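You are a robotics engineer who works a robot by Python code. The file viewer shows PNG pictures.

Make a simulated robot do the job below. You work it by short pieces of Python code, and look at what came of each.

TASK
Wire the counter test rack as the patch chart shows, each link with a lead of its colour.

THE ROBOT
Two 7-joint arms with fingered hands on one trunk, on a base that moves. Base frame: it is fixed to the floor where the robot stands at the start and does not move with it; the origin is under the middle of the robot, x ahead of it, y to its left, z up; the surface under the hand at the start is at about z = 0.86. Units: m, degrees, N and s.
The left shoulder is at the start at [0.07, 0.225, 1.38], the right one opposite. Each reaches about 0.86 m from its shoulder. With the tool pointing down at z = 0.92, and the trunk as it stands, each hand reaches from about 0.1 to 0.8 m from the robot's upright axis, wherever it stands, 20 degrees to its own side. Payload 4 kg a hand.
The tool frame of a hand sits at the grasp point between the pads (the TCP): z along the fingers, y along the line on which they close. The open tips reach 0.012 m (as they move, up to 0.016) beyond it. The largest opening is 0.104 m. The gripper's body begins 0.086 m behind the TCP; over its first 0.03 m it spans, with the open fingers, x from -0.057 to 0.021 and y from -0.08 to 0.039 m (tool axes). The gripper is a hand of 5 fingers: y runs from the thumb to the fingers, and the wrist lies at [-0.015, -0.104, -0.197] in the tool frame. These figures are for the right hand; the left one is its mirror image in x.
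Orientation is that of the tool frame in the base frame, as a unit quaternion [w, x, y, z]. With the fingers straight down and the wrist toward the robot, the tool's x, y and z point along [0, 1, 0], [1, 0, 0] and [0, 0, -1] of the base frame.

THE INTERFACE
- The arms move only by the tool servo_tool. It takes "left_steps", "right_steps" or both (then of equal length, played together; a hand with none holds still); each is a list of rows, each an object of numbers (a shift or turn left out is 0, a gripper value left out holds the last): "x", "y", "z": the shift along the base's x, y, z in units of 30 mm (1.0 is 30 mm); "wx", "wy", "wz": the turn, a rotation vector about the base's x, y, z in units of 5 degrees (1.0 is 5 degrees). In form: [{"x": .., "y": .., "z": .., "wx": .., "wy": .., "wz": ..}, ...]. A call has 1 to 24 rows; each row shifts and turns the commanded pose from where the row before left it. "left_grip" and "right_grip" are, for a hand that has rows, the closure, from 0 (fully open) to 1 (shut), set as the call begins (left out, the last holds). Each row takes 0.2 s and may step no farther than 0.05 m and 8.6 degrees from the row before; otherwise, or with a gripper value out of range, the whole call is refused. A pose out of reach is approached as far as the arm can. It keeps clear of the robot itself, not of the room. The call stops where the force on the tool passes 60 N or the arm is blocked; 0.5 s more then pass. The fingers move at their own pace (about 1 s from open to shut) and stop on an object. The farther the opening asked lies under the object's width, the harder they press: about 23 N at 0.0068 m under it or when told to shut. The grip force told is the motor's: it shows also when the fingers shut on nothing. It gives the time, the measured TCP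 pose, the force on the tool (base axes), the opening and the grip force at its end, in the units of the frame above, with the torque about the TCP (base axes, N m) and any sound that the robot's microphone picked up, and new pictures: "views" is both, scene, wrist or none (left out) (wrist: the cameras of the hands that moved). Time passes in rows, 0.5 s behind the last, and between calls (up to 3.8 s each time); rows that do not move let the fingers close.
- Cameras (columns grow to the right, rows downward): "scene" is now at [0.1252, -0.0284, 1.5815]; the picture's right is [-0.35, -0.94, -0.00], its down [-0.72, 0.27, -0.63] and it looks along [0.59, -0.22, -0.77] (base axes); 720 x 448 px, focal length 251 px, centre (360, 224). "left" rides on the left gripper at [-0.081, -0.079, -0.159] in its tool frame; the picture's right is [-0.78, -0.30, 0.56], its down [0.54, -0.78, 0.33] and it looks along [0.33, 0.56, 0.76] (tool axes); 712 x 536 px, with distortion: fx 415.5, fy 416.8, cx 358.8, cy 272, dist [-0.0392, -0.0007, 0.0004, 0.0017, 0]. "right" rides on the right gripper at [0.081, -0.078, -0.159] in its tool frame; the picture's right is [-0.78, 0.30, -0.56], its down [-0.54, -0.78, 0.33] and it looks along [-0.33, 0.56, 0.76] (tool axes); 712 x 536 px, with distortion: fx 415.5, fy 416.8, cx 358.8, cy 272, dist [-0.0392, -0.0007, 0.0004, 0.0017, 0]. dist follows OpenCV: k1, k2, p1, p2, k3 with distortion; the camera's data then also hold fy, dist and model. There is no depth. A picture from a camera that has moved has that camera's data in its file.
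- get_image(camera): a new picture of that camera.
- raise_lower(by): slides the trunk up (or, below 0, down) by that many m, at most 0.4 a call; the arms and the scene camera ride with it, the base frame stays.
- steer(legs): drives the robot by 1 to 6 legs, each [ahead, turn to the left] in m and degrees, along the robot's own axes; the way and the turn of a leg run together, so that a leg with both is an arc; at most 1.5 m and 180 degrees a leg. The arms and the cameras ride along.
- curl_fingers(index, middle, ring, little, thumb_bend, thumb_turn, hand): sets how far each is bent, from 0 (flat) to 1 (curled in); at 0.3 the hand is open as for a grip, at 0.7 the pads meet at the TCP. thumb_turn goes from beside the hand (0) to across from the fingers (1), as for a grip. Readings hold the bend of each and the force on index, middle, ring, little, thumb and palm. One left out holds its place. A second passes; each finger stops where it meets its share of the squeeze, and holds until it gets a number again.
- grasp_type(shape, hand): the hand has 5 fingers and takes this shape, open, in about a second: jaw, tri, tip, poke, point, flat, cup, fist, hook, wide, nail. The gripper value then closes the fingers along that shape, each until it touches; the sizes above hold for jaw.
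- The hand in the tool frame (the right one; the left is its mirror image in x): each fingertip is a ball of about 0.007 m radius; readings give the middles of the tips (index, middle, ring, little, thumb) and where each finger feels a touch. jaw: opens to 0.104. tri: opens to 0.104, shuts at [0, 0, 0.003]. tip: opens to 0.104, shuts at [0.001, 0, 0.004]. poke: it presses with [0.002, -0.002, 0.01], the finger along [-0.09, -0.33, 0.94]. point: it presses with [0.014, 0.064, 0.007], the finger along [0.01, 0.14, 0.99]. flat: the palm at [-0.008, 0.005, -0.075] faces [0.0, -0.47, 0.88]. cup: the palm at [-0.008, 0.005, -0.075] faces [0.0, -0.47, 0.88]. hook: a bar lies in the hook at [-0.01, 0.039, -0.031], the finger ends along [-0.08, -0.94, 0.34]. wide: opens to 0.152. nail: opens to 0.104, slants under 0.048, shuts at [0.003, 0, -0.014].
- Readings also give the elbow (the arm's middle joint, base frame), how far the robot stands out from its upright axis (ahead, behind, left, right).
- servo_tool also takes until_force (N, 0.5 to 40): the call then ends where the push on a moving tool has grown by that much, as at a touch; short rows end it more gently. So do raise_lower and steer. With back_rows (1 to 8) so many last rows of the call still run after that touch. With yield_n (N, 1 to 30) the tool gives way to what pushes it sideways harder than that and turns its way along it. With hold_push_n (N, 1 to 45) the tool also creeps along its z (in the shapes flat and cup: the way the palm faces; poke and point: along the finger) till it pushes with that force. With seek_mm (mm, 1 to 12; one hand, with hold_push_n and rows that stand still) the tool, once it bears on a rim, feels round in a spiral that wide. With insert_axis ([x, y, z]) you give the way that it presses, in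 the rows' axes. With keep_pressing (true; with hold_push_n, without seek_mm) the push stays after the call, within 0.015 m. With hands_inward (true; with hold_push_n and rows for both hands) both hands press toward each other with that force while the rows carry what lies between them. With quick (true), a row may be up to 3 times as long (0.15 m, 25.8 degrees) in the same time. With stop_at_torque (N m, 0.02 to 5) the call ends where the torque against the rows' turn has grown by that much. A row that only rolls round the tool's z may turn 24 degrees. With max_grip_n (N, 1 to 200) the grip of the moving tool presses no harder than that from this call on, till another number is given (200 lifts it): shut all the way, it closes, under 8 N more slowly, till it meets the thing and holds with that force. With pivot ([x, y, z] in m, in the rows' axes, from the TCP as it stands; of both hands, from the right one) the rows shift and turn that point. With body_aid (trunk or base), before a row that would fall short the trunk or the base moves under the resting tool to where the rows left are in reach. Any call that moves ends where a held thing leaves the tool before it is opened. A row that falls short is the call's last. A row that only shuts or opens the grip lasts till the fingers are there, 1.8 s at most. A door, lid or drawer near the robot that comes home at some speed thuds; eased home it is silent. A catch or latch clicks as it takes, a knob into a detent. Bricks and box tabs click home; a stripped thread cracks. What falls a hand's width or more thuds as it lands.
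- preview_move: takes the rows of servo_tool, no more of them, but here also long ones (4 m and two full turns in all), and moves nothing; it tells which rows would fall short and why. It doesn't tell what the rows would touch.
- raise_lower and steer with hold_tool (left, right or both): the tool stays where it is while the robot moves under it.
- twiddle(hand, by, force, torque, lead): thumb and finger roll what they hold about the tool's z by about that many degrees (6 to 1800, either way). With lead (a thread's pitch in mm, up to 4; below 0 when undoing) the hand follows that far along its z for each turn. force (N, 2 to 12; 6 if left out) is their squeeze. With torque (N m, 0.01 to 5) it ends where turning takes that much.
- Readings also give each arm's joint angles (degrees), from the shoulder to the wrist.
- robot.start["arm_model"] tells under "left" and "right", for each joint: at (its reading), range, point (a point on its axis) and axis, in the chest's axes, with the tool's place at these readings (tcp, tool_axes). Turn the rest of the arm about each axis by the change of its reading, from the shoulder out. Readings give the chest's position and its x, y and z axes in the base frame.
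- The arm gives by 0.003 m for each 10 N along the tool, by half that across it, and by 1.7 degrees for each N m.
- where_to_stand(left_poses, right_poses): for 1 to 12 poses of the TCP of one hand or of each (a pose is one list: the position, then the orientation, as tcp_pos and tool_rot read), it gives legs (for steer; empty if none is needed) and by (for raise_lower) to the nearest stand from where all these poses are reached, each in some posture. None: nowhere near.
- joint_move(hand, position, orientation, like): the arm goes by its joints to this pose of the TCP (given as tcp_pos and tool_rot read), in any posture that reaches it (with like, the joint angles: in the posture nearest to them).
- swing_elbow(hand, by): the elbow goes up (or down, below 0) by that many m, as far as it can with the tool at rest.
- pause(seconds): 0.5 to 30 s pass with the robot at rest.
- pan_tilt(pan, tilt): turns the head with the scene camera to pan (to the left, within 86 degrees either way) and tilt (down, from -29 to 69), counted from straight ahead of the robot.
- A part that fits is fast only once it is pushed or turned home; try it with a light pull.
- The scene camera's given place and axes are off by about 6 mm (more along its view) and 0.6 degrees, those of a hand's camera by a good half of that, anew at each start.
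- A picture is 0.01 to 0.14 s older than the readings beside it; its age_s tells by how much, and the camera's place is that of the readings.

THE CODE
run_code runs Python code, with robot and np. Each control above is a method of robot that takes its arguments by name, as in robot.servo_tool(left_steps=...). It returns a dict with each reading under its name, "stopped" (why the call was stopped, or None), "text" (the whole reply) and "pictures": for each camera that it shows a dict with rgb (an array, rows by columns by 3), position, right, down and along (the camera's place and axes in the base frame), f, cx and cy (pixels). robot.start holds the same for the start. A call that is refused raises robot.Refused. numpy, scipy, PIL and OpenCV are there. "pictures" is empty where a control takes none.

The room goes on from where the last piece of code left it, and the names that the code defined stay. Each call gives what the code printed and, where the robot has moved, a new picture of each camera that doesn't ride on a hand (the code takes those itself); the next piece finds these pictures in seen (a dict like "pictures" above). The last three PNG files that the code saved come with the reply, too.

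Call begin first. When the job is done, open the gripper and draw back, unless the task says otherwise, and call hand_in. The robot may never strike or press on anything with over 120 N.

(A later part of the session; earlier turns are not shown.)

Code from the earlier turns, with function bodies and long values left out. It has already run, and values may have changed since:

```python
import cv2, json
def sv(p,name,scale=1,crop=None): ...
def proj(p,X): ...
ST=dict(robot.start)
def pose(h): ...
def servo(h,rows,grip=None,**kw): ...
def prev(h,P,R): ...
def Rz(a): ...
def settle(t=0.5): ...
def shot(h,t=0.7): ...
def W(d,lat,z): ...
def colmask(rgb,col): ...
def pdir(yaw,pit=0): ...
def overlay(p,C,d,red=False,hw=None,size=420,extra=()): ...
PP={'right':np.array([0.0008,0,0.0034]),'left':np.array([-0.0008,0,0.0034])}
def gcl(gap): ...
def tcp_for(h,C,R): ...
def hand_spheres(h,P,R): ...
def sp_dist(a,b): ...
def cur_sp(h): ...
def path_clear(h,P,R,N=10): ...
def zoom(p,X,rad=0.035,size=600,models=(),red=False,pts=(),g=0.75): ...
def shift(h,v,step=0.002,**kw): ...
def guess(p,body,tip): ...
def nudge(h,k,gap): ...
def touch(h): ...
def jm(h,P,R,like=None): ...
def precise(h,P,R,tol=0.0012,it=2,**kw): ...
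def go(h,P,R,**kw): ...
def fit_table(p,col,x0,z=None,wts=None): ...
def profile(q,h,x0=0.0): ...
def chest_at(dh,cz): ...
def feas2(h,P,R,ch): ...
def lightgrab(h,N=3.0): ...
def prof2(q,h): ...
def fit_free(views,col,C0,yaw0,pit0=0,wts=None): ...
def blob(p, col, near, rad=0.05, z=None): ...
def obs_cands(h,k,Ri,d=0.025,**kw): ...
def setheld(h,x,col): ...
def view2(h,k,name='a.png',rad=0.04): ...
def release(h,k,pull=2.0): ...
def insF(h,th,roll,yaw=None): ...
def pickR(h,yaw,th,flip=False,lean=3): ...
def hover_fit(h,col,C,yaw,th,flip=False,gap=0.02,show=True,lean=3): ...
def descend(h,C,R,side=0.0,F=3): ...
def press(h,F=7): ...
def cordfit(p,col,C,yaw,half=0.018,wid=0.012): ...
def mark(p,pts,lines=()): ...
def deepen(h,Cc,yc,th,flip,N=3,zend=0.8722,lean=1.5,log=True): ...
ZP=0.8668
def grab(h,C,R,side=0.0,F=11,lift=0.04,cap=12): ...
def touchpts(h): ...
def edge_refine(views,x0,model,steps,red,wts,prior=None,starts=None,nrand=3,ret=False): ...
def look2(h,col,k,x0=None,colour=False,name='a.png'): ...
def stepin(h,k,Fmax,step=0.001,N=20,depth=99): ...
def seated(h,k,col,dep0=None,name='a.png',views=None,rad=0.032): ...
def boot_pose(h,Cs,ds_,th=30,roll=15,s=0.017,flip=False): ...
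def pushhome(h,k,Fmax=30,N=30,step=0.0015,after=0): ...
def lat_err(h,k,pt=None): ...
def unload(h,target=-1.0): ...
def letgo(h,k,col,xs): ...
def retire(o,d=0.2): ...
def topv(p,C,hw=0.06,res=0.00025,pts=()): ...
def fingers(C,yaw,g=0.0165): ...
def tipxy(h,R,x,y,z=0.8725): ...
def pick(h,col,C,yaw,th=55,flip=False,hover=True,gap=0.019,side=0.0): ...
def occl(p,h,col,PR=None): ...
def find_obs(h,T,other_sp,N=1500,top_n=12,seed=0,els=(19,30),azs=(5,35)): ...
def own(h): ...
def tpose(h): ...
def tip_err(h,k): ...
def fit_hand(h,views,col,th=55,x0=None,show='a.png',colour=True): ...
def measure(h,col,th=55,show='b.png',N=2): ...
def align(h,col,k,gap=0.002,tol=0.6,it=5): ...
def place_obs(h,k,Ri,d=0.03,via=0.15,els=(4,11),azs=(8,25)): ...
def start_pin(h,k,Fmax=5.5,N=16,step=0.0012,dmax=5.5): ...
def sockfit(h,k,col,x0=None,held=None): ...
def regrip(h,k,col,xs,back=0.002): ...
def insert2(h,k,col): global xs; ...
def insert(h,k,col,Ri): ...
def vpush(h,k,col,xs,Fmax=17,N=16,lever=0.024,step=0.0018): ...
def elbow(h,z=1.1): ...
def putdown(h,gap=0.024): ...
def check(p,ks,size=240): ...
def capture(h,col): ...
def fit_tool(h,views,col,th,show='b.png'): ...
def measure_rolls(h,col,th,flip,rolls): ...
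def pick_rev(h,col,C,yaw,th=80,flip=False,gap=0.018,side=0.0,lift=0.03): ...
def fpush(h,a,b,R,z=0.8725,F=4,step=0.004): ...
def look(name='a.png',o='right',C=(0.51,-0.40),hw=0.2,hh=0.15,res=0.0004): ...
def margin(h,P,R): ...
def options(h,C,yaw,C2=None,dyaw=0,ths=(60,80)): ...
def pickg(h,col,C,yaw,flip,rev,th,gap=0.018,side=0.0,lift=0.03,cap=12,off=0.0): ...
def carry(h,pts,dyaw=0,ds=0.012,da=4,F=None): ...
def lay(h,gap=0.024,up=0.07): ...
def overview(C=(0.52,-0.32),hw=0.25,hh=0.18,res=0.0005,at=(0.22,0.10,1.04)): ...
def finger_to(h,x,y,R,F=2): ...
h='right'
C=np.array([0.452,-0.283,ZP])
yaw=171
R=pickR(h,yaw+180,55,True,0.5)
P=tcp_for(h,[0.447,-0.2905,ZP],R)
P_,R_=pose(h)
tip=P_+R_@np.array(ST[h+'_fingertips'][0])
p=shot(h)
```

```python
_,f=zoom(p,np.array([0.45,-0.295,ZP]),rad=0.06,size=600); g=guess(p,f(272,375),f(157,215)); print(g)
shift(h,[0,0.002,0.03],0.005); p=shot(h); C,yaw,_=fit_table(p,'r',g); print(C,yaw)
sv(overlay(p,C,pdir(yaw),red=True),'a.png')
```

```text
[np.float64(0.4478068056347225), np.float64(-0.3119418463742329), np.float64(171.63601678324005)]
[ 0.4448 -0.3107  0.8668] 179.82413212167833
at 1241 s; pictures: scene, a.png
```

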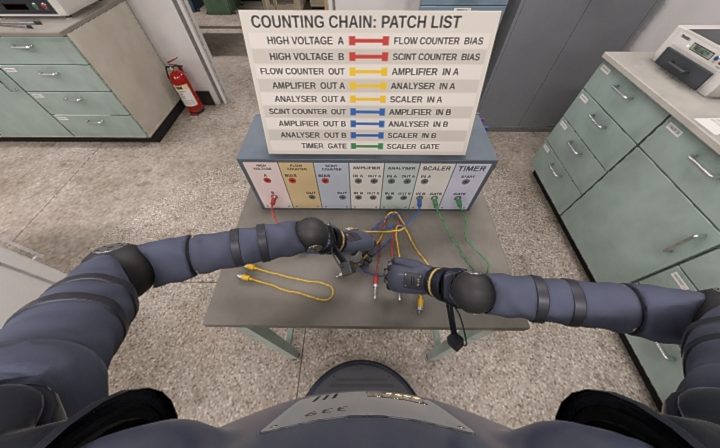

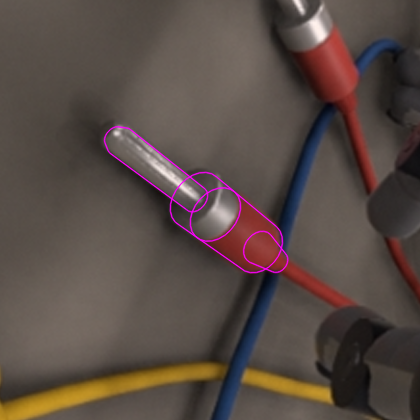

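```python
R=pickR(h,yaw+180,55,True,0.5); ok=grab(h,C+0.002*pdir(yaw),R,lift=0.035)
if ok and touchpts(h) is not None:
    carry(h,[[0.46,-0.37,0.915],[0.50,-0.425,0.91],[0.525,-0.445,0.89]],50); lay(h,0.022)
    p=overview(at=(0.23,0.12,1.04),C=(0.50,-0.33))
```

```text
STOP: stopped in row 6 (right hand): the force on the tool changed by as much as was asked; the commanded pose now lies on the row's line, as far along as the tool got
down: off [1.4 0.5 1.8] [0.31, 0.5, 0.54]  [[0.003, 0.0183, 0.0128], -, -, -, -]
press [-0.56, -0.87, 11.0] [ 0.4421 -0.3106  0.8715]  [[0.0033, 0.0131, 0.0109], -, -, -, [0.0017, -0.0143, 0.0093]]
closed 0.0148 4.4  [[0.0035, 0.012, 0.0086], -, -, -, [0.0009, -0.009, 0.006]]
right P [ 0.4428 -0.3109  0.9026] gap 0.0144 grip 5.6 F [-0.22, 0.08, -0.27] T [0.02, -0.02, 0.0] ff [3.7, 0.0, 0.0, 0.0, 3.6, 0.0] tips [0.0009, 0.0116, 0.003] [0.0005, -0.0132, 0.0022] ['right_touch: [[0.0004, 0.0079, 0.0031], -, -, -, [0.0016, -0.0078, 0.003]]']
carried [ 0.526 -0.448  0.893] [-0.6, 0.9, 0.5]  [[0.0014, 0.0075, 0.0033], -, -, -, [0.0009, -0.0072, 0.0037]]
at 1271 s; pictures: scene, a.png
```

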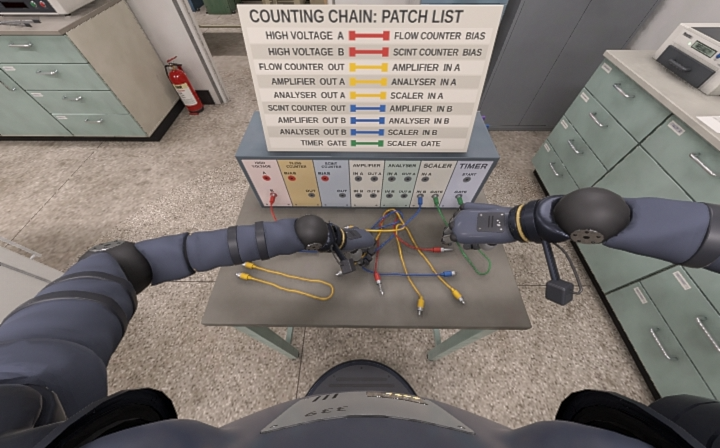

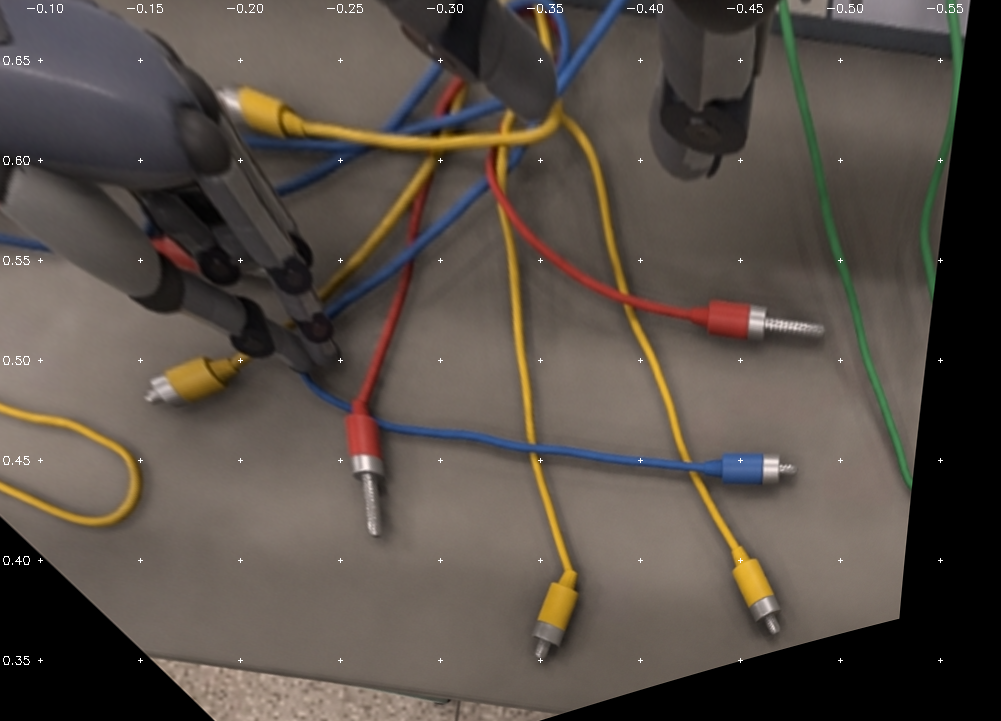

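```python
shift('left',[0.008,-0.016,0.001],0.004); shift('left',[0,0,0.05],0.01); P,R=pose('left'); go('left',P+[-0.02,0.22,0.10],R,quiet=True)
p=overview(at=(0.23,0.10,1.04),C=(0.50,-0.33))
```

```text
at 1278 s; pictures: scene, a.png
```

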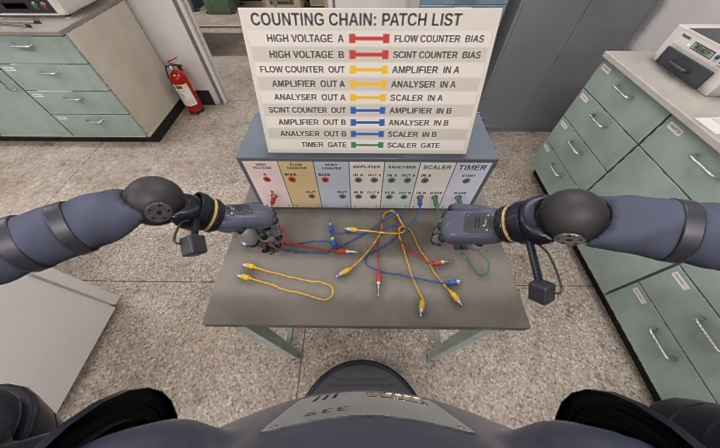

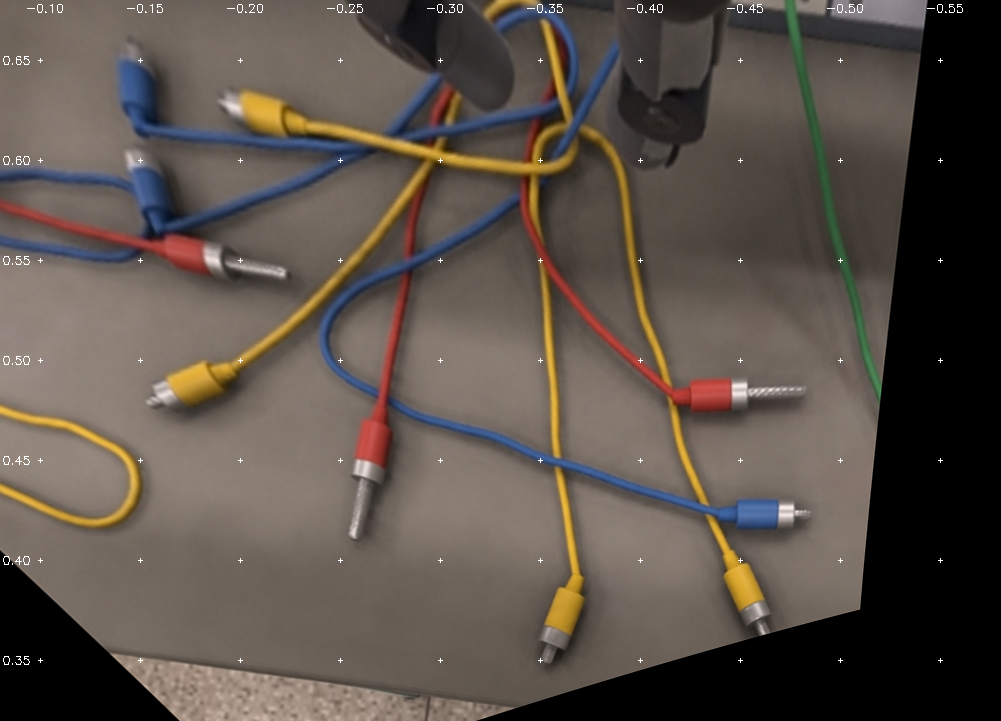

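```python
C,yaw,_=fit_table(p,'r',[0.46,-0.266,172]); print(C,yaw)
pickg(h,'r',C,yaw,True,180,70,gap=0.018,off=0.002,lift=0.025)
carry(h,[[0.475,-0.30,0.895],[0.492,-0.312,0.885]],25); putdown(h,0.022)
p=shot(h); sv(p,'a.png',1.2)
```

```text
[ 0.457  -0.2681  0.8668] 167.9268780817717
clear (np.float64(0.051), np.float64(0.164))
plug [ 0.4574 -0.2681  0.8668] 168.3959212469669
STOP: stopped in row 7 (right hand): the force on the tool changed by as much as was asked; the commanded pose now lies on the row's line, as far along as the tool got
down: off [-0.3 -1.1  1.8] [-0.03, -0.26, 0.56] None
press [-1.53, -1.0, 10.43] [ 0.4545 -0.2676  0.8729]  [[0.0027, 0.0166, 0.0123], -, -, -, [0.0036, -0.019, 0.0124]]
closed 0.0081 4.6  [[0.0021, 0.0127, 0.0103], -, -, -, [0.0013, -0.0063, 0.0043]]
right P [ 0.4546 -0.2678  0.8924] gap 0.0082 grip 5.6 F [-0.31, 0.14, -0.46] T [0.04, -0.03, 0.01] ff [5.6, 0.0, 0.1, 0.1, 5.6, 0.0] tips [0.0006, 0.0115, 0.0041] [0.0, -0.0128, 0.0032] ['right_touch: [[0.0002, 0.0068, 0.0048], -, -, -, [0.0008, -0.007, 0.004]]']
carried [ 0.492 -0.311  0.887] [0.1, -1.1, 0.3]  [[0.0014, 0.0058, 0.0046], -, -, -, [0.001, -0.0062, 0.0038]]
at 1301 s; pictures: scene, b.png, a.png
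```

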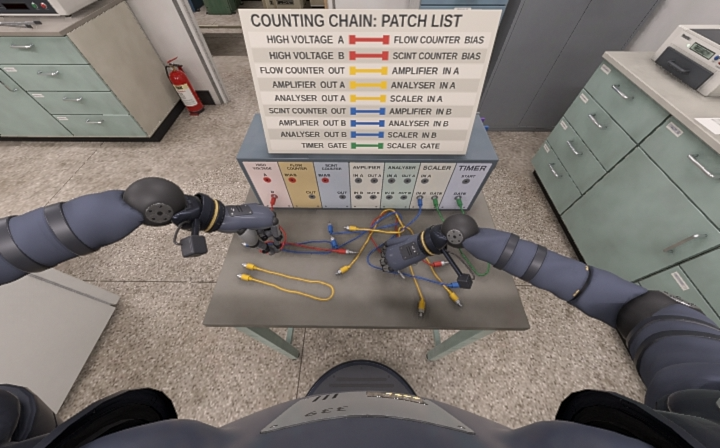

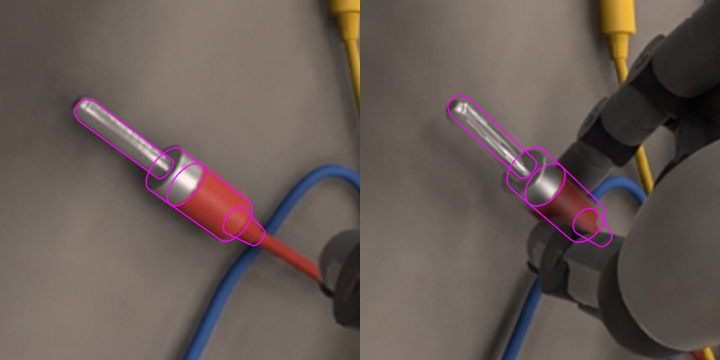

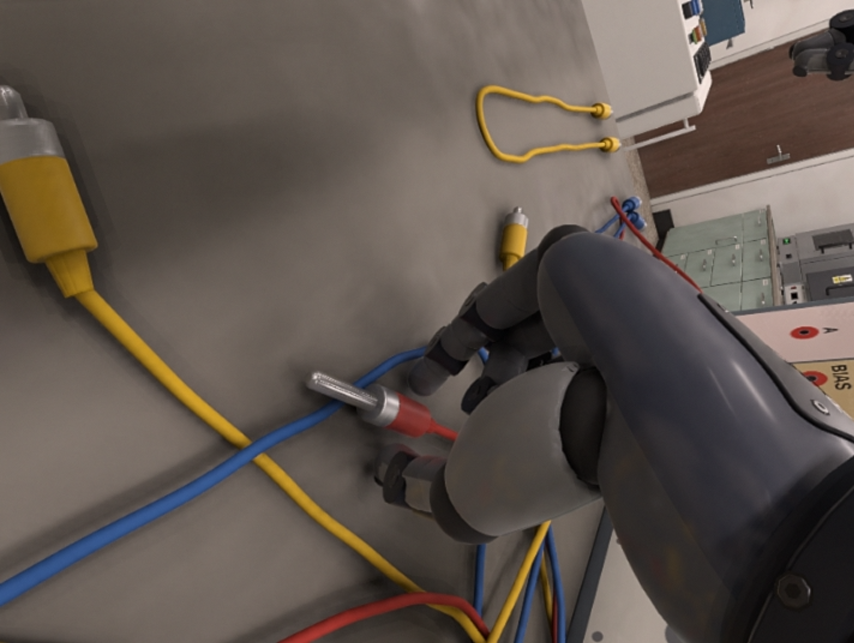

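```python
shift(h,[-0.022,0.022,0],0.003,until_force=4); shift(h,[0.004,0,0.001],0.003)
P,R=pose(h); shift(h,[0,0,0.06],0.01)
p=overview(at=(0.23,0.10,1.04),C=(0.50,-0.33))
```

```text
at 1309 s; pictures: scene, a.png
```

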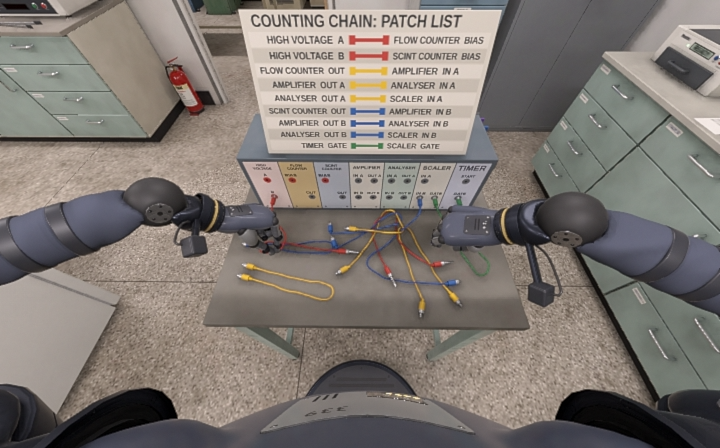

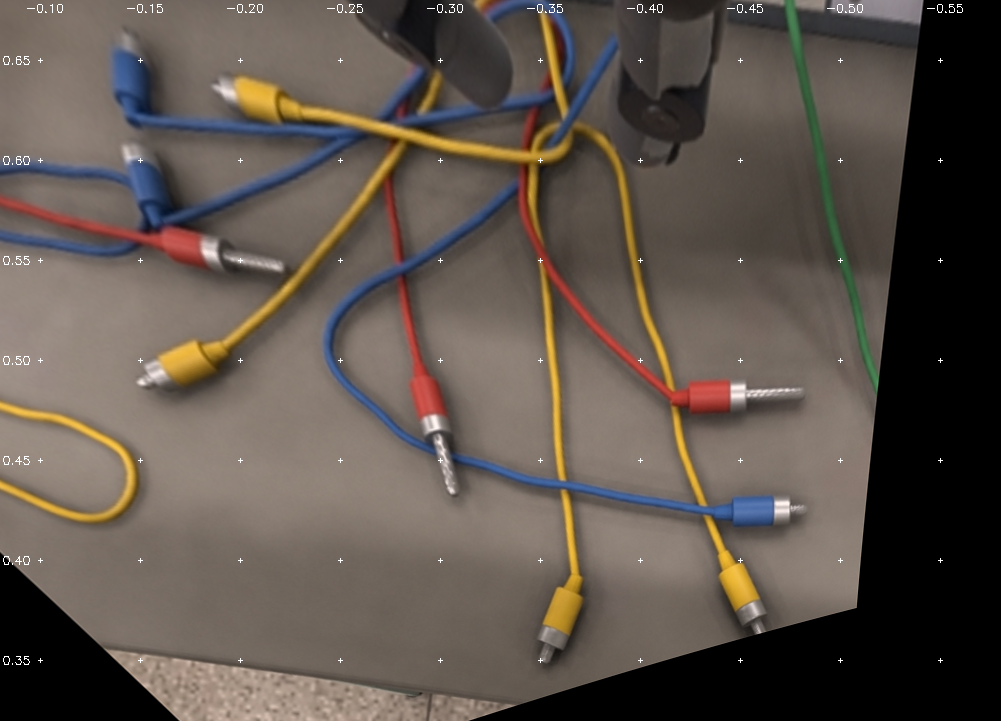

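```python
C,yaw,_=fit_table(p,'b',[0.424,-0.457,-88]); print(C,yaw)
options('right',C,yaw,None,ths=(60,))
R=pickR(h,yaw,60,True,0.5)
for q in ([0.37,-0.36,0.90],[0.37,-0.25,0.93],[0.40,-0.26,1.08],[0.42,-0.36,1.12]): print(q,[round(margin(h,np.array(q),Rz(a)@R)) for a in (0,-20,20,40)])
```

```text
[ 0.4239 -0.456   0.8668] -88.7831844267539
right (False, 0, 60, 3, 99, np.float64(0.026), 1, 'ok')
right (False, 180, 60, 29, 99, np.float64(0.026), 1, 'ok')
right (True, 0, 60, 18, 99, np.float64(0.047), 1, 'jm')
right (True, 180, 60, 6, 99, np.float64(0.047), 1, 'ok')
[0.37, -0.36, 0.9] [13, 8, 8, 5]
[0.37, -0.25, 0.93] [9, 3, 14, 8]
[0.4, -0.26, 1.08] [3, 3, -1, -1]
[0.42, -0.36, 1.12] [-1, 3, -1, -1]
at 1309 s; pictures: scene
```

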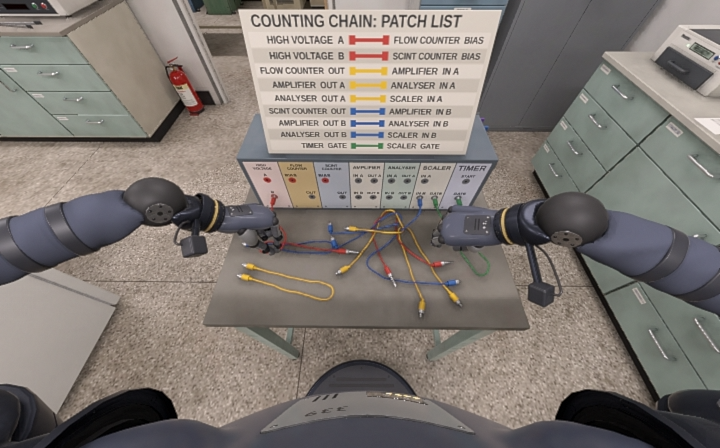

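```python
for flip,rev,th in ((True,180,65),(True,180,80),(False,180,60),(False,180,80)):
    R=pickR(h,yaw+rev,th,flip,0.5); print(flip,rev,th,round(margin(h,tcp_for(h,C,R)+[0,0,0.005],R)),prev(h,C+[0,0,0.06],R)[:22])
    for q in ([0.37,-0.36,0.90],[0.37,-0.25,0.93],[0.41,-0.26,1.08],[0.42,-0.36,1.10]): print('  ',q,[round(margin(h,np.array(q),Rz(a)@R)) for a in (0,-30,-60,-90)])
```

```text
True 180 65 8 every row is in reach

   [0.37, -0.36, 0.9] [13, 31, 21, 11]
   [0.37, -0.25, 0.93] [14, 26, 15, 7]
   [0.41, -0.26, 1.08] [3, 20, 10, -1]
   [0.42, -0.36, 1.1] [3, 13, 14, -1]
True 180 80 12 every row is in reach

   [0.37, -0.36, 0.9] [11, 26, 25, 17]
   [0.37, -0.25, 0.93] [9, 21, 22, 13]
   [0.41, -0.26, 1.08] [3, 11, 19, 8]
   [0.42, -0.36, 1.1] [3, 6, 18, 11]
False 180 60 29 every row is in reach

   [0.37, -0.36, 0.9] [12, 6, 8, 11]
   [0.37, -0.25, 0.93] [6, 5, 13, 3]
   [0.41, -0.26, 1.08] [-1, -1, -1, 3]
   [0.42, -0.36, 1.1] [-1, -1, -1, -1]
False 180 80 19 every row is in reach

   [0.37, -0.36, 0.9] [5, 5, 10, 4]
   [0.37, -0.25, 0.93] [5, 9, 3, 3]
   [0.41, -0.26, 1.08] [-1, -1, -1, 3]
   [0.42, -0.36, 1.1] [-1, -1, -1, 3]
at 1309 s; pictures: scene
```

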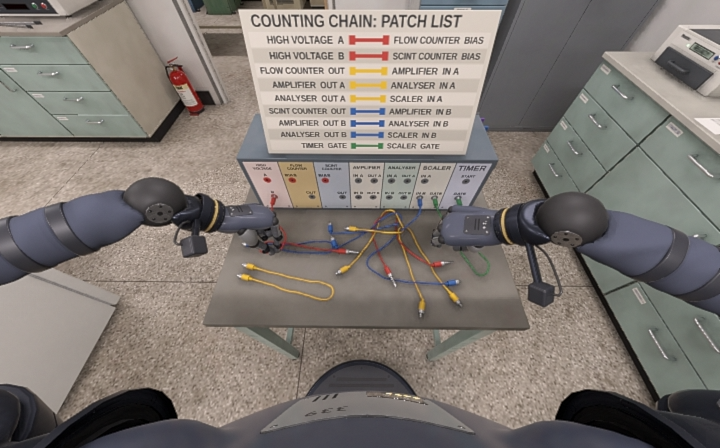

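```python
pickg(h,'b',C,yaw,True,180,75,gap=0.018,off=0.001,lift=0.03)
carry(h,[[0.38,-0.38,0.90],[0.365,-0.28,0.905],[0.365,-0.20,0.93],[0.365,-0.19,1.0]],-60)
p=shot(h); sv(p,'a.png',1.2); print(ST[h+'_mean force'])
```

```text
clear (np.float64(0.051), np.float64(0.281))
plug [ 0.4216 -0.4519  0.8668] -87.15415564763323
STOP: stopped in row 6 (right hand): the force on the tool changed by as much as was asked; the commanded pose now lies on the row's line, as far along as the tool got
down: off [-0.   0.2  3.3] [0.16, 0.09, 0.0] None
press [-0.17, -0.61, 11.82] [ 0.4205 -0.4531  0.8705]  [[0.0028, 0.0135, 0.0101], -, -, -, [0.0034, -0.0136, 0.0097]]
closed 0.0144 5.3  [[0.003, 0.0115, 0.0086], -, -, -, [0.0017, -0.0123, 0.0084]]
right P [ 0.4214 -0.454   0.8966] gap 0.0115 grip 6.0 F [-0.2, 0.18, -0.25] T [0.03, 0.01, 0.01] ff [4.1, 0.0, 0.0, 0.1, 4.0, 0.0] tips [0.0012, 0.0124, 0.0045] [0.0006, -0.0115, 0.0028] ['right_touch: [[0.0017, 0.0064, 0.0045], -, -, -, [-0.0007, -0.007, 0.0047]]']
carried [ 0.364 -0.189  1.003] [-0.7, 0.7, -0.3]  [[0.002, 0.0075, 0.0055], -, -, -, [0.001, -0.0061, 0.0049]]
[0.16, 0.01, -0.32]
at 1337 s; pictures: scene, b.png, a.png
```

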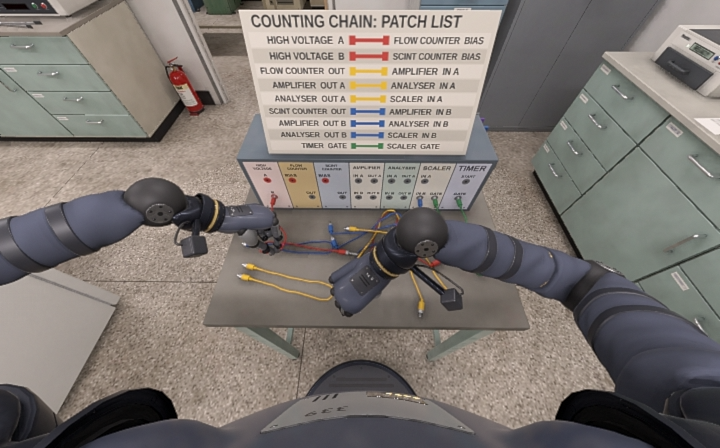

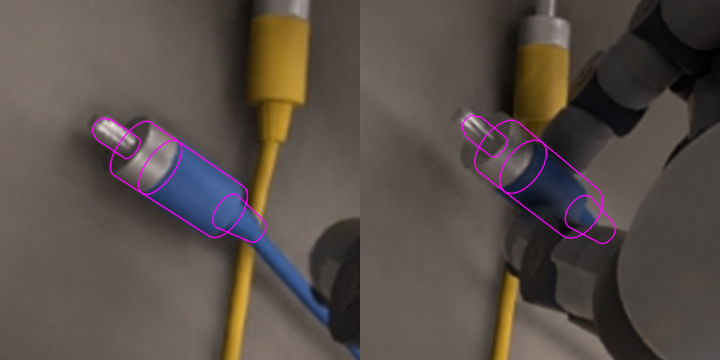

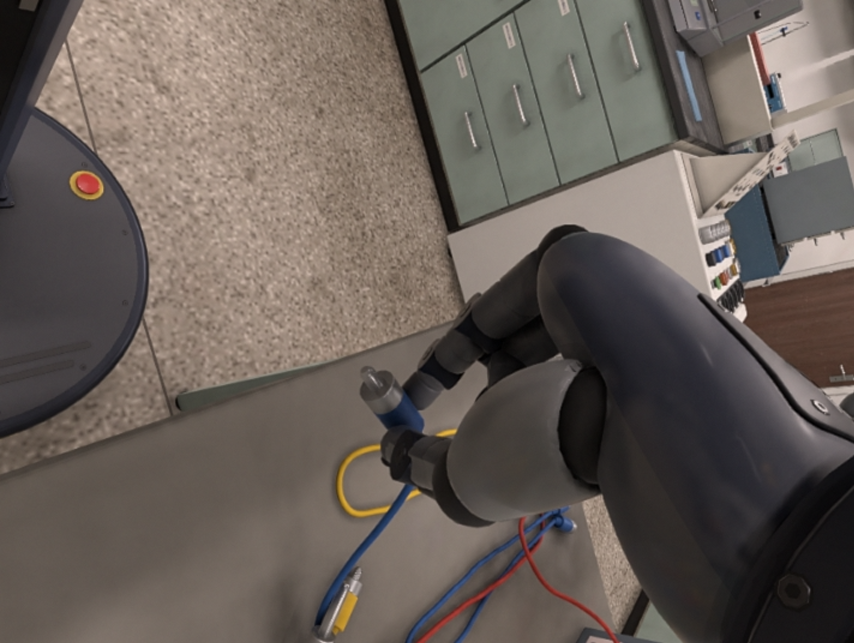

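```python
q=shot('left'); sv(q,'a.png',1.5)
```

```text
at 1338 s; pictures: scene, a.png
```

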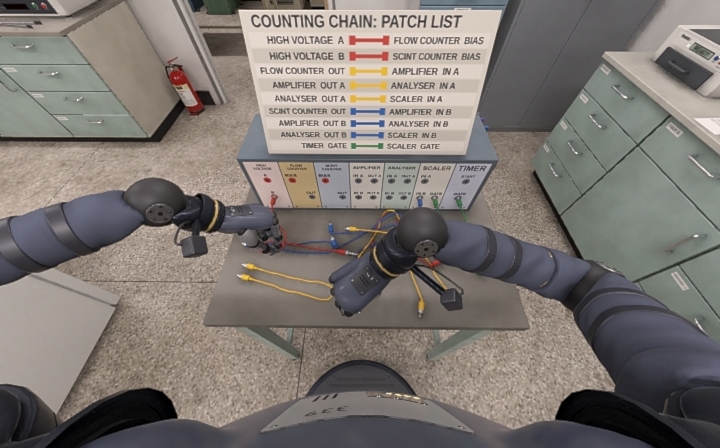

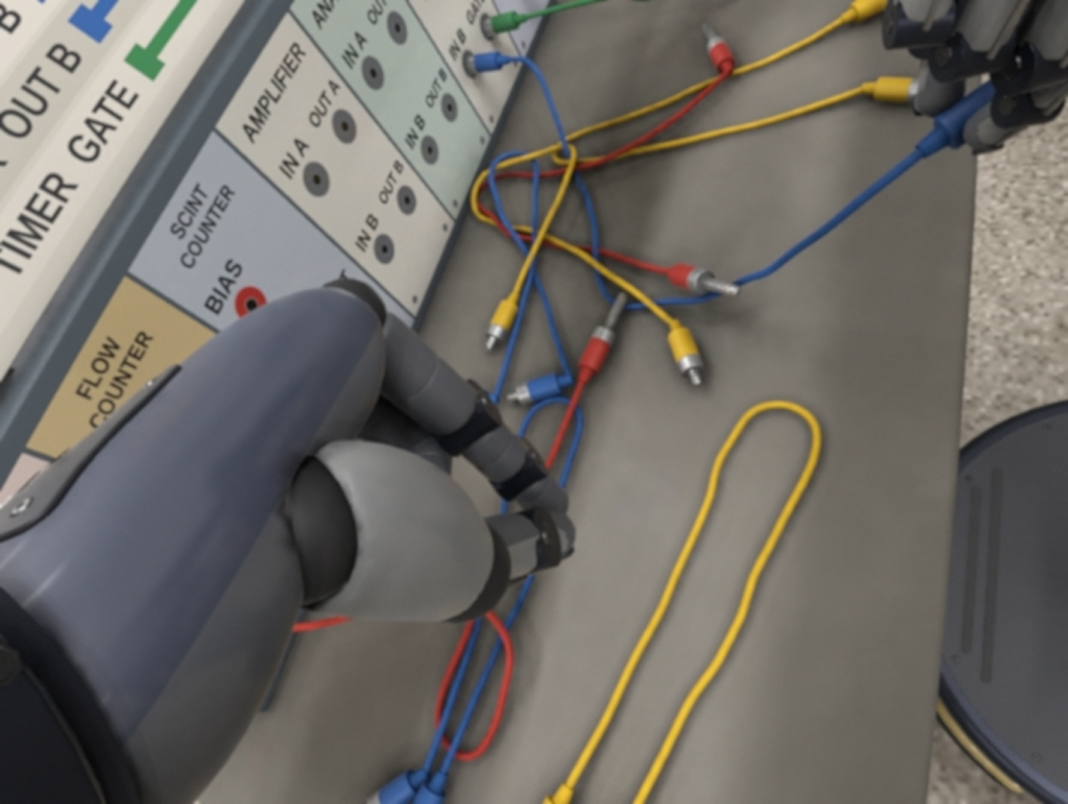

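```python
carry(h,[[0.355,-0.18,0.885]],0,ds=0.008)
q=shot('left'); sv(q,'a.png',2.2,crop=(280,40,712,330))
```

```text
STOP: stopped in row 2 (right hand): the held thing left the tool; the commanded pose is now the measured one
right at [ 0.3657 -0.1888  1.0024] err 114.8mm 0.0deg F [-0.1, -0.1, 0.5] q [43.1, 30.0, -66.4, 128.9, -107.6, 74.7, 130.1]
Traceback (most recent call last):
  File "code157", line 1, in <module>
    carry(h,[[0.355,-0.18,0.885]],0,ds=0.008)
    ~~~~~^^^^^^^^^^^^^^^^^^^^^^^^^^^^^^^^^^^^
  File "code135", line 27, in carry
    R=Rz(dyaw*l/L[-1])@R0_; go(h,q-R@PP[h],R,ds=ds,da=da,quiet=True)
                            ~~^^^^^^^^^^^^^^^^^^^^^^^^^^^^^^^^^^^^^^
  File "code45", line 5, in go
    if r['stopped']: raise RuntimeError('stopped')
                     ^^^^^^^^^^^^^^^^^^^^^^^^^^^^^
RuntimeError: stopped
at 1343 s; pictures: scene
```

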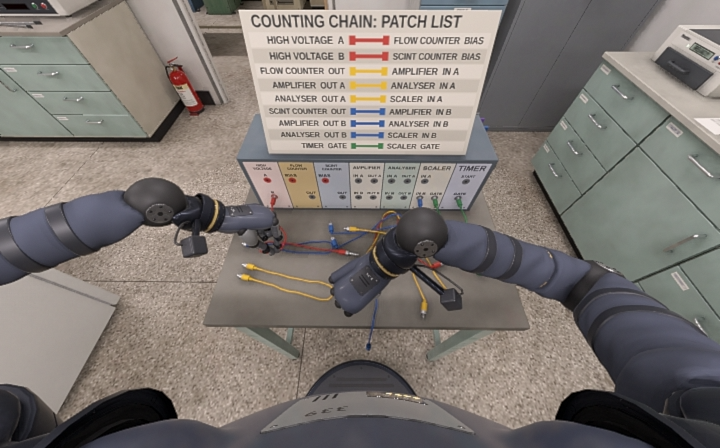

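```python
servo(h,[{}]*2,grip=gcl(0.02),max_grip_n=200)
P,R=pose(h); go(h,W(0.24,0.10,1.04),Rz(-25)@R,quiet=True)
q=shot('left'); sv(q,'b.png',1.5); p=look(C=(0.47,-0.30),hw=0.25,hh=0.2,res=0.0005); print(ST['right_joint angles'])
```

```text
[36.6, 66.4, -44.5, 127.4, -85.2, 64.4, 117.9]
at 1348 s; pictures: scene, b.png, a.png
```

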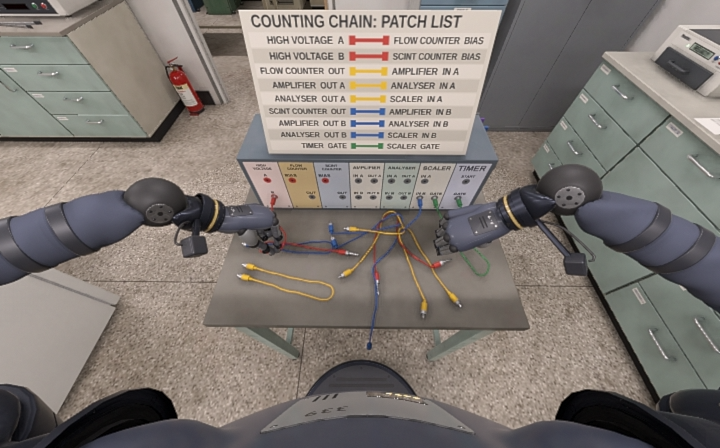

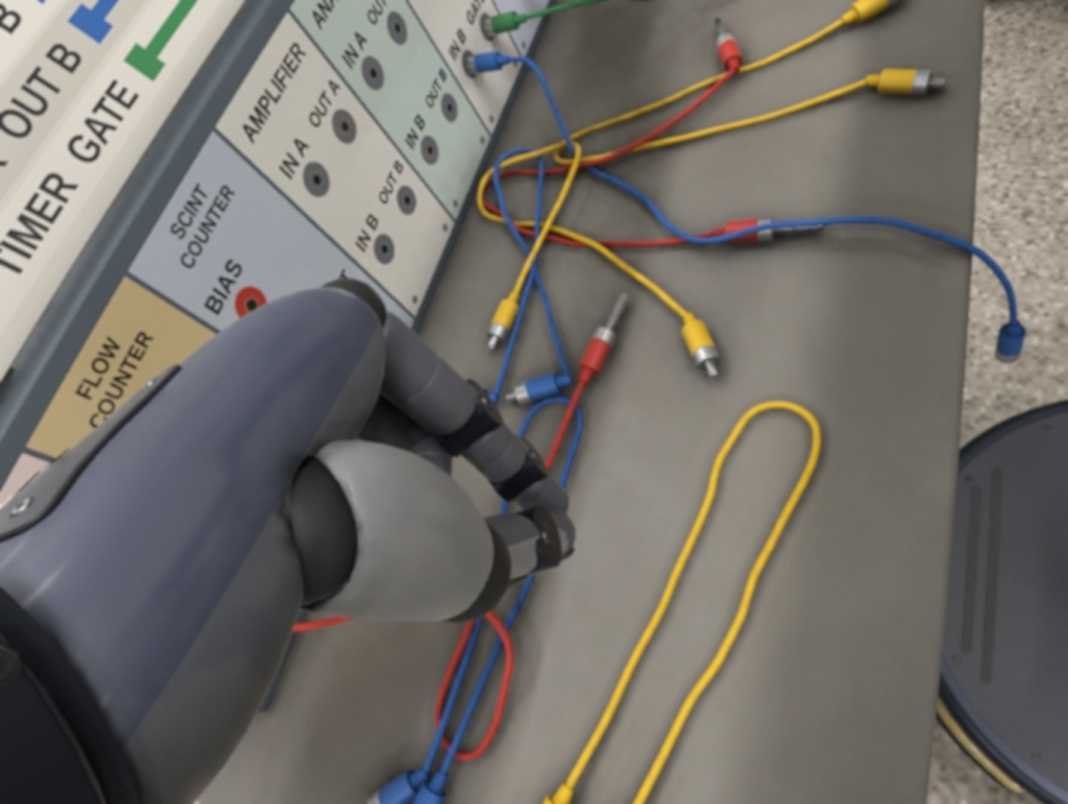

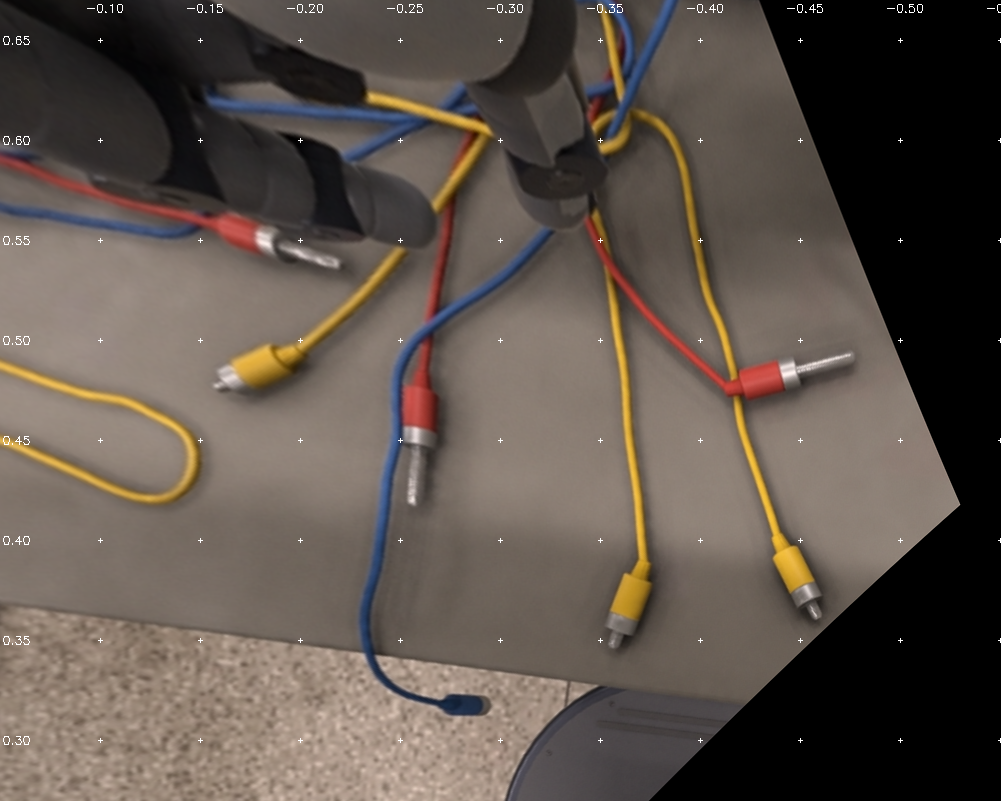

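```python
def cordpts(p,q,col,xs_,y0,y1,zs=np.arange(0.862,0.92,0.001)):
    # for each x: the (y,z) at which both views show that colour
    mp,mq=[cv2.GaussianBlur(colmask(v['rgb'],col).astype('f4'),(0,0),1.0) for v in (p,q)]; out=[]
    for x in xs_:
        Y,Z=np.meshgrid(np.arange(y0,y1,0.0005),zs); X=np.c_[np.full(Y.size,x),Y.ravel(),Z.ravel()]; s=1
        for v,m in ((p,mp),(q,mq)):
            uv=proj(v,X).astype('f4'); s=s*cv2.remap(m,uv[:,0].reshape(Y.shape),uv[:,1].reshape(Y.shape),cv2.INTER_LINEAR)
        i=np.unravel_index(np.argmax(s),s.shape); out.append([x,Y[i],Z[i],s[i]])
    return np.round(out,4)
print(cordpts(p,q,'b',np.arange(0.34,0.54,0.02),-0.32,-0.2))
```

```text
[[ 0.34   -0.233   0.862   0.7447]
 [ 0.36   -0.2385  0.873   0.9191]
 [ 0.38   -0.2465  0.877   0.9179]
 [ 0.4    -0.251   0.878   0.9202]
 [ 0.42   -0.253   0.877   0.8808]
 [ 0.44   -0.256   0.876   0.8926]
 [ 0.46   -0.255   0.874   0.6016]
 [ 0.48   -0.2535  0.871   0.8531]
 [ 0.5    -0.264   0.87    0.7695]
 [ 0.52   -0.29    0.869   0.8919]]
at 1348 s; pictures: none, as the robot has not moved
```

```python
R=pickR(h,-5,80,True,0.5); Cc=np.array([0.392,-0.249,ZP]); P=tcp_for(h,Cc,R)
print(prev(h,P+[0,0,0.005],R)[:200])
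go(h,P+[0,0,0.06],R,grip=gcl(0.03),max_grip_n=200,quiet=True)
descend(h,Cc,R); press(h,4)
servo(h,[{}]*6,grip=1.0,max_grip_n=7); print(ST[h+'_finger_gap'],touch(h))
shift(h,[0,0,0.03],0.005); q=shot('left'); p=shot(h)
P_,R_=pose(h); sv(np.hstack([zoom(v,P_,rad=0.06,size=450)[0] for v in (p,q)]),'a.png')
```

```text
every row is in reach
right fingertips at the last pose, as now bent (base frame): [[0.391, -0.232, 0.873], [0.39, -0.252, 0.925], [0.404, -0.257, 0.936], [0.414, -0.26, 0.944], [0.389, -0.267, 0.874]
right at [ 0.3882 -0.248   0.9305] err 4.1mm 0.1deg F [-0.1, -0.1, 0.4] q [26.5, 40.0, -61.7, 130.0, -132.4, 65.1, 156.2]
STOP: stopped in row 7 (right hand): the force on the tool changed by as much as was asked; the commanded pose now lies on the row's line, as far along as the tool got
down: off [0.3 0.6 2.1] [-0.29, -0.24, 0.33]  [[0.0021, 0.0235, 0.0116], -, -, -, -]
press [-0.51, -0.37, 5.48] [ 0.3912 -0.2496  0.8722]  [[0.0028, 0.0226, 0.0112], -, -, -, -]
0.0  [-, -, -, -, [0.0016, -0.0054, 0.01]]
at 1365 s; pictures: scene, a.png
```

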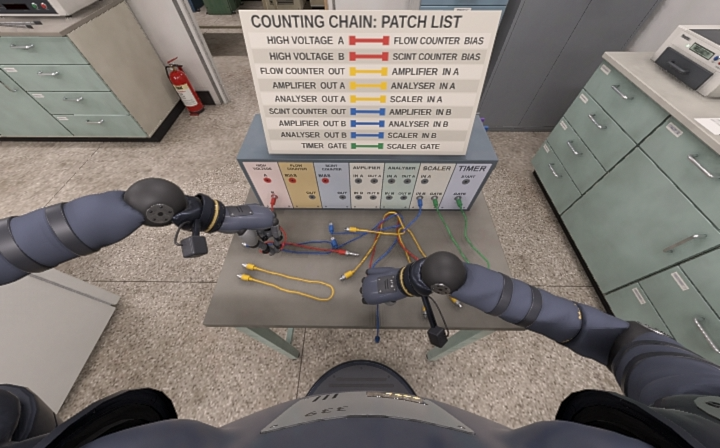

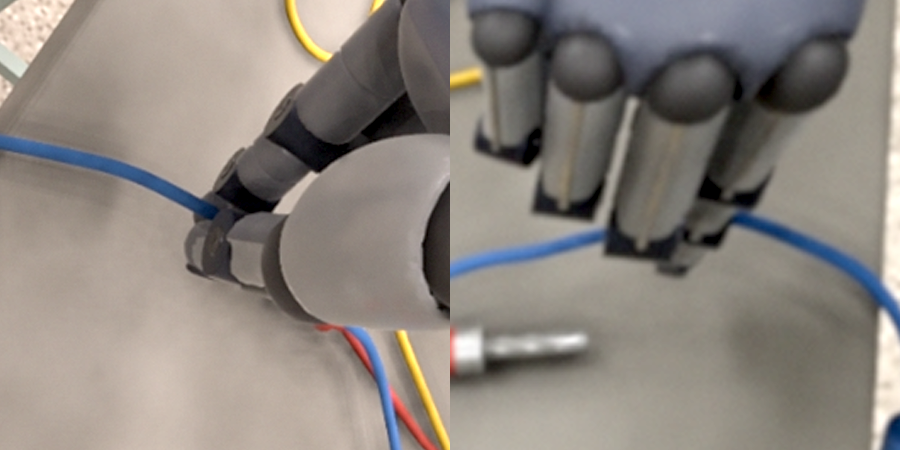

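```python
P,R=pose(h)
go(h,[0.385,-0.27,0.98],R,ds=0.008,quiet=True,until_force=4); settle(); print(ST[h+'_mean force'])
q=shot('left'); sv(q,'a.png',1.3)
```

```text
[0.2, -0.04, -0.23]
at 1370 s; pictures: scene, a.png
```

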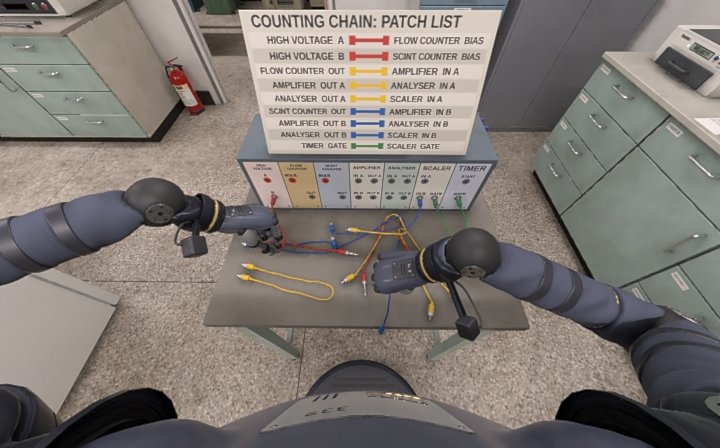

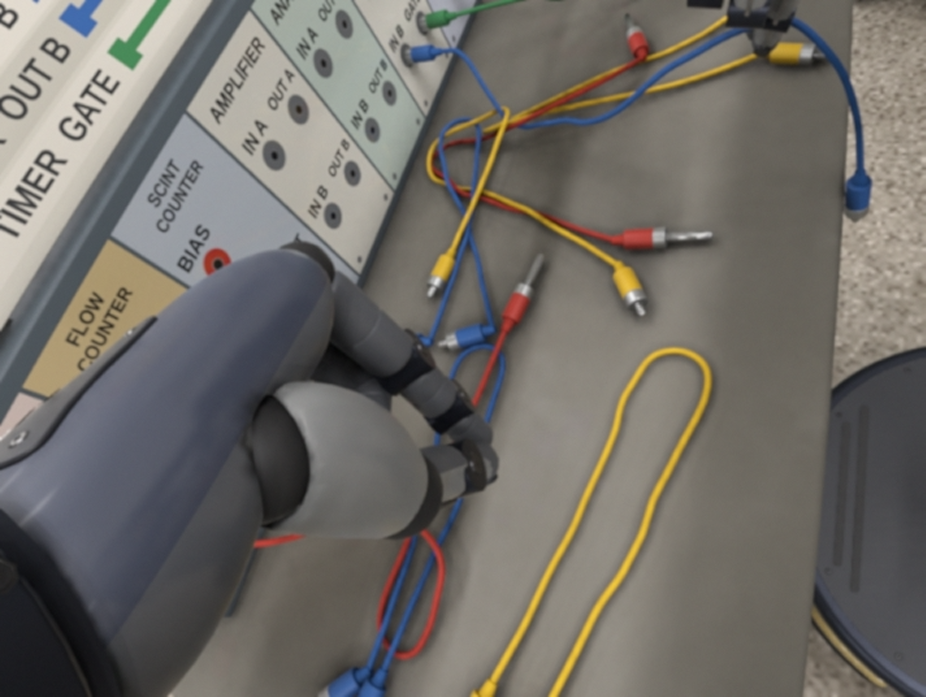

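```python
P,R=pose(h)
go(h,[0.43,-0.34,1.0],Rz(25)@R,ds=0.01,da=3,quiet=True,until_force=4)
go(h,[0.43,-0.45,1.0],Rz(50)@R,ds=0.01,da=3,quiet=True,until_force=4); settle(1.5); print(ST[h+'_mean force'])
p=shot(h); sv(p,'a.png',1.2)
```

```text
[0.01, 0.04, -0.42]
at 1384 s; pictures: scene, a.png
```

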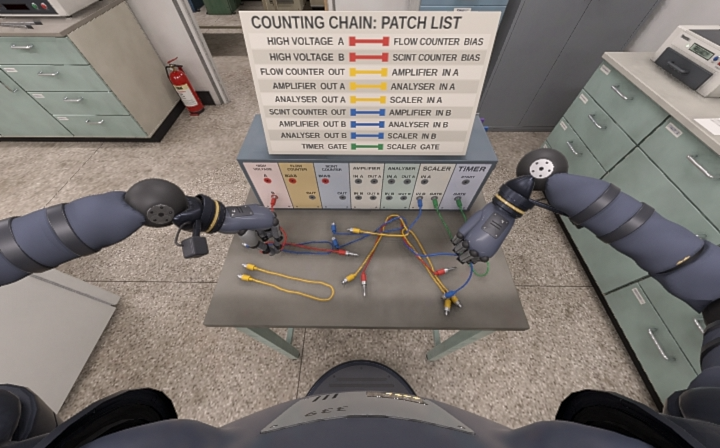

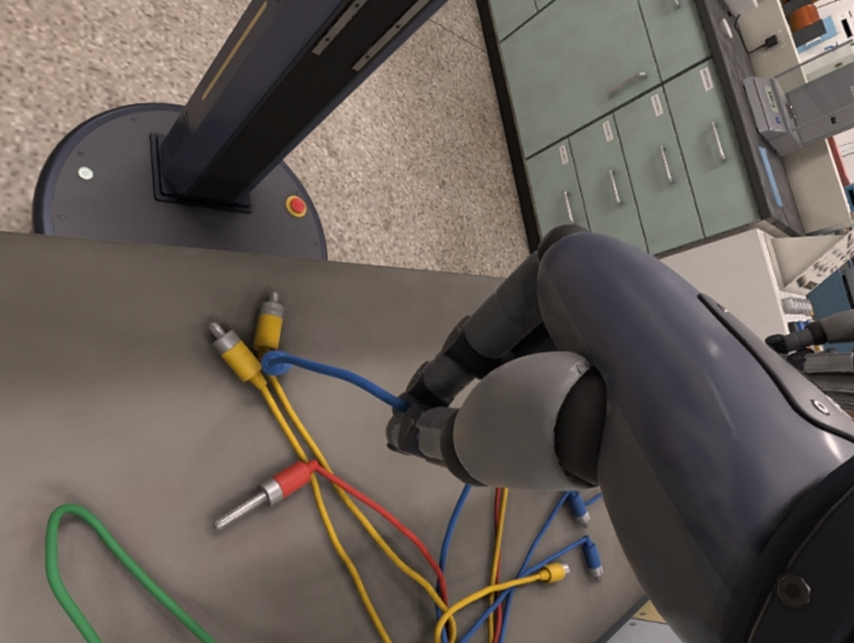

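```python
q=look(o='left',C=(0.52,-0.28),hw=0.22,hh=0.17,res=0.0005)
C=blob(q,'y',[0.48,-0.19],0.04); C,yaw,_=fit_table(q,'y',[C[0],C[1],125]); print(C,yaw)
options('left',C,yaw,[0.44,-0.30],45)
```

```text
[ 0.4706 -0.1952  0.8668] 115.13034188173208
left (False, 0, 60, 5, 27, np.float64(0.026), np.float64(0.026), 'ok')
left (False, 0, 80, 18, 35, np.float64(0.043), np.float64(0.043), 'ok')
left (False, 180, 60, 25, 7, np.float64(0.026), np.float64(0.026), 'ok')
left (True, 0, 80, 10, 3, np.float64(0.051), np.float64(0.051), 'ok')
left (True, 180, 60, 43, 34, np.float64(0.047), np.float64(0.047), 'ok')
left (True, 180, 80, 30, 41, np.float64(0.051), np.float64(0.051), 'ok')
at 1385 s; pictures: scene, a.png
```

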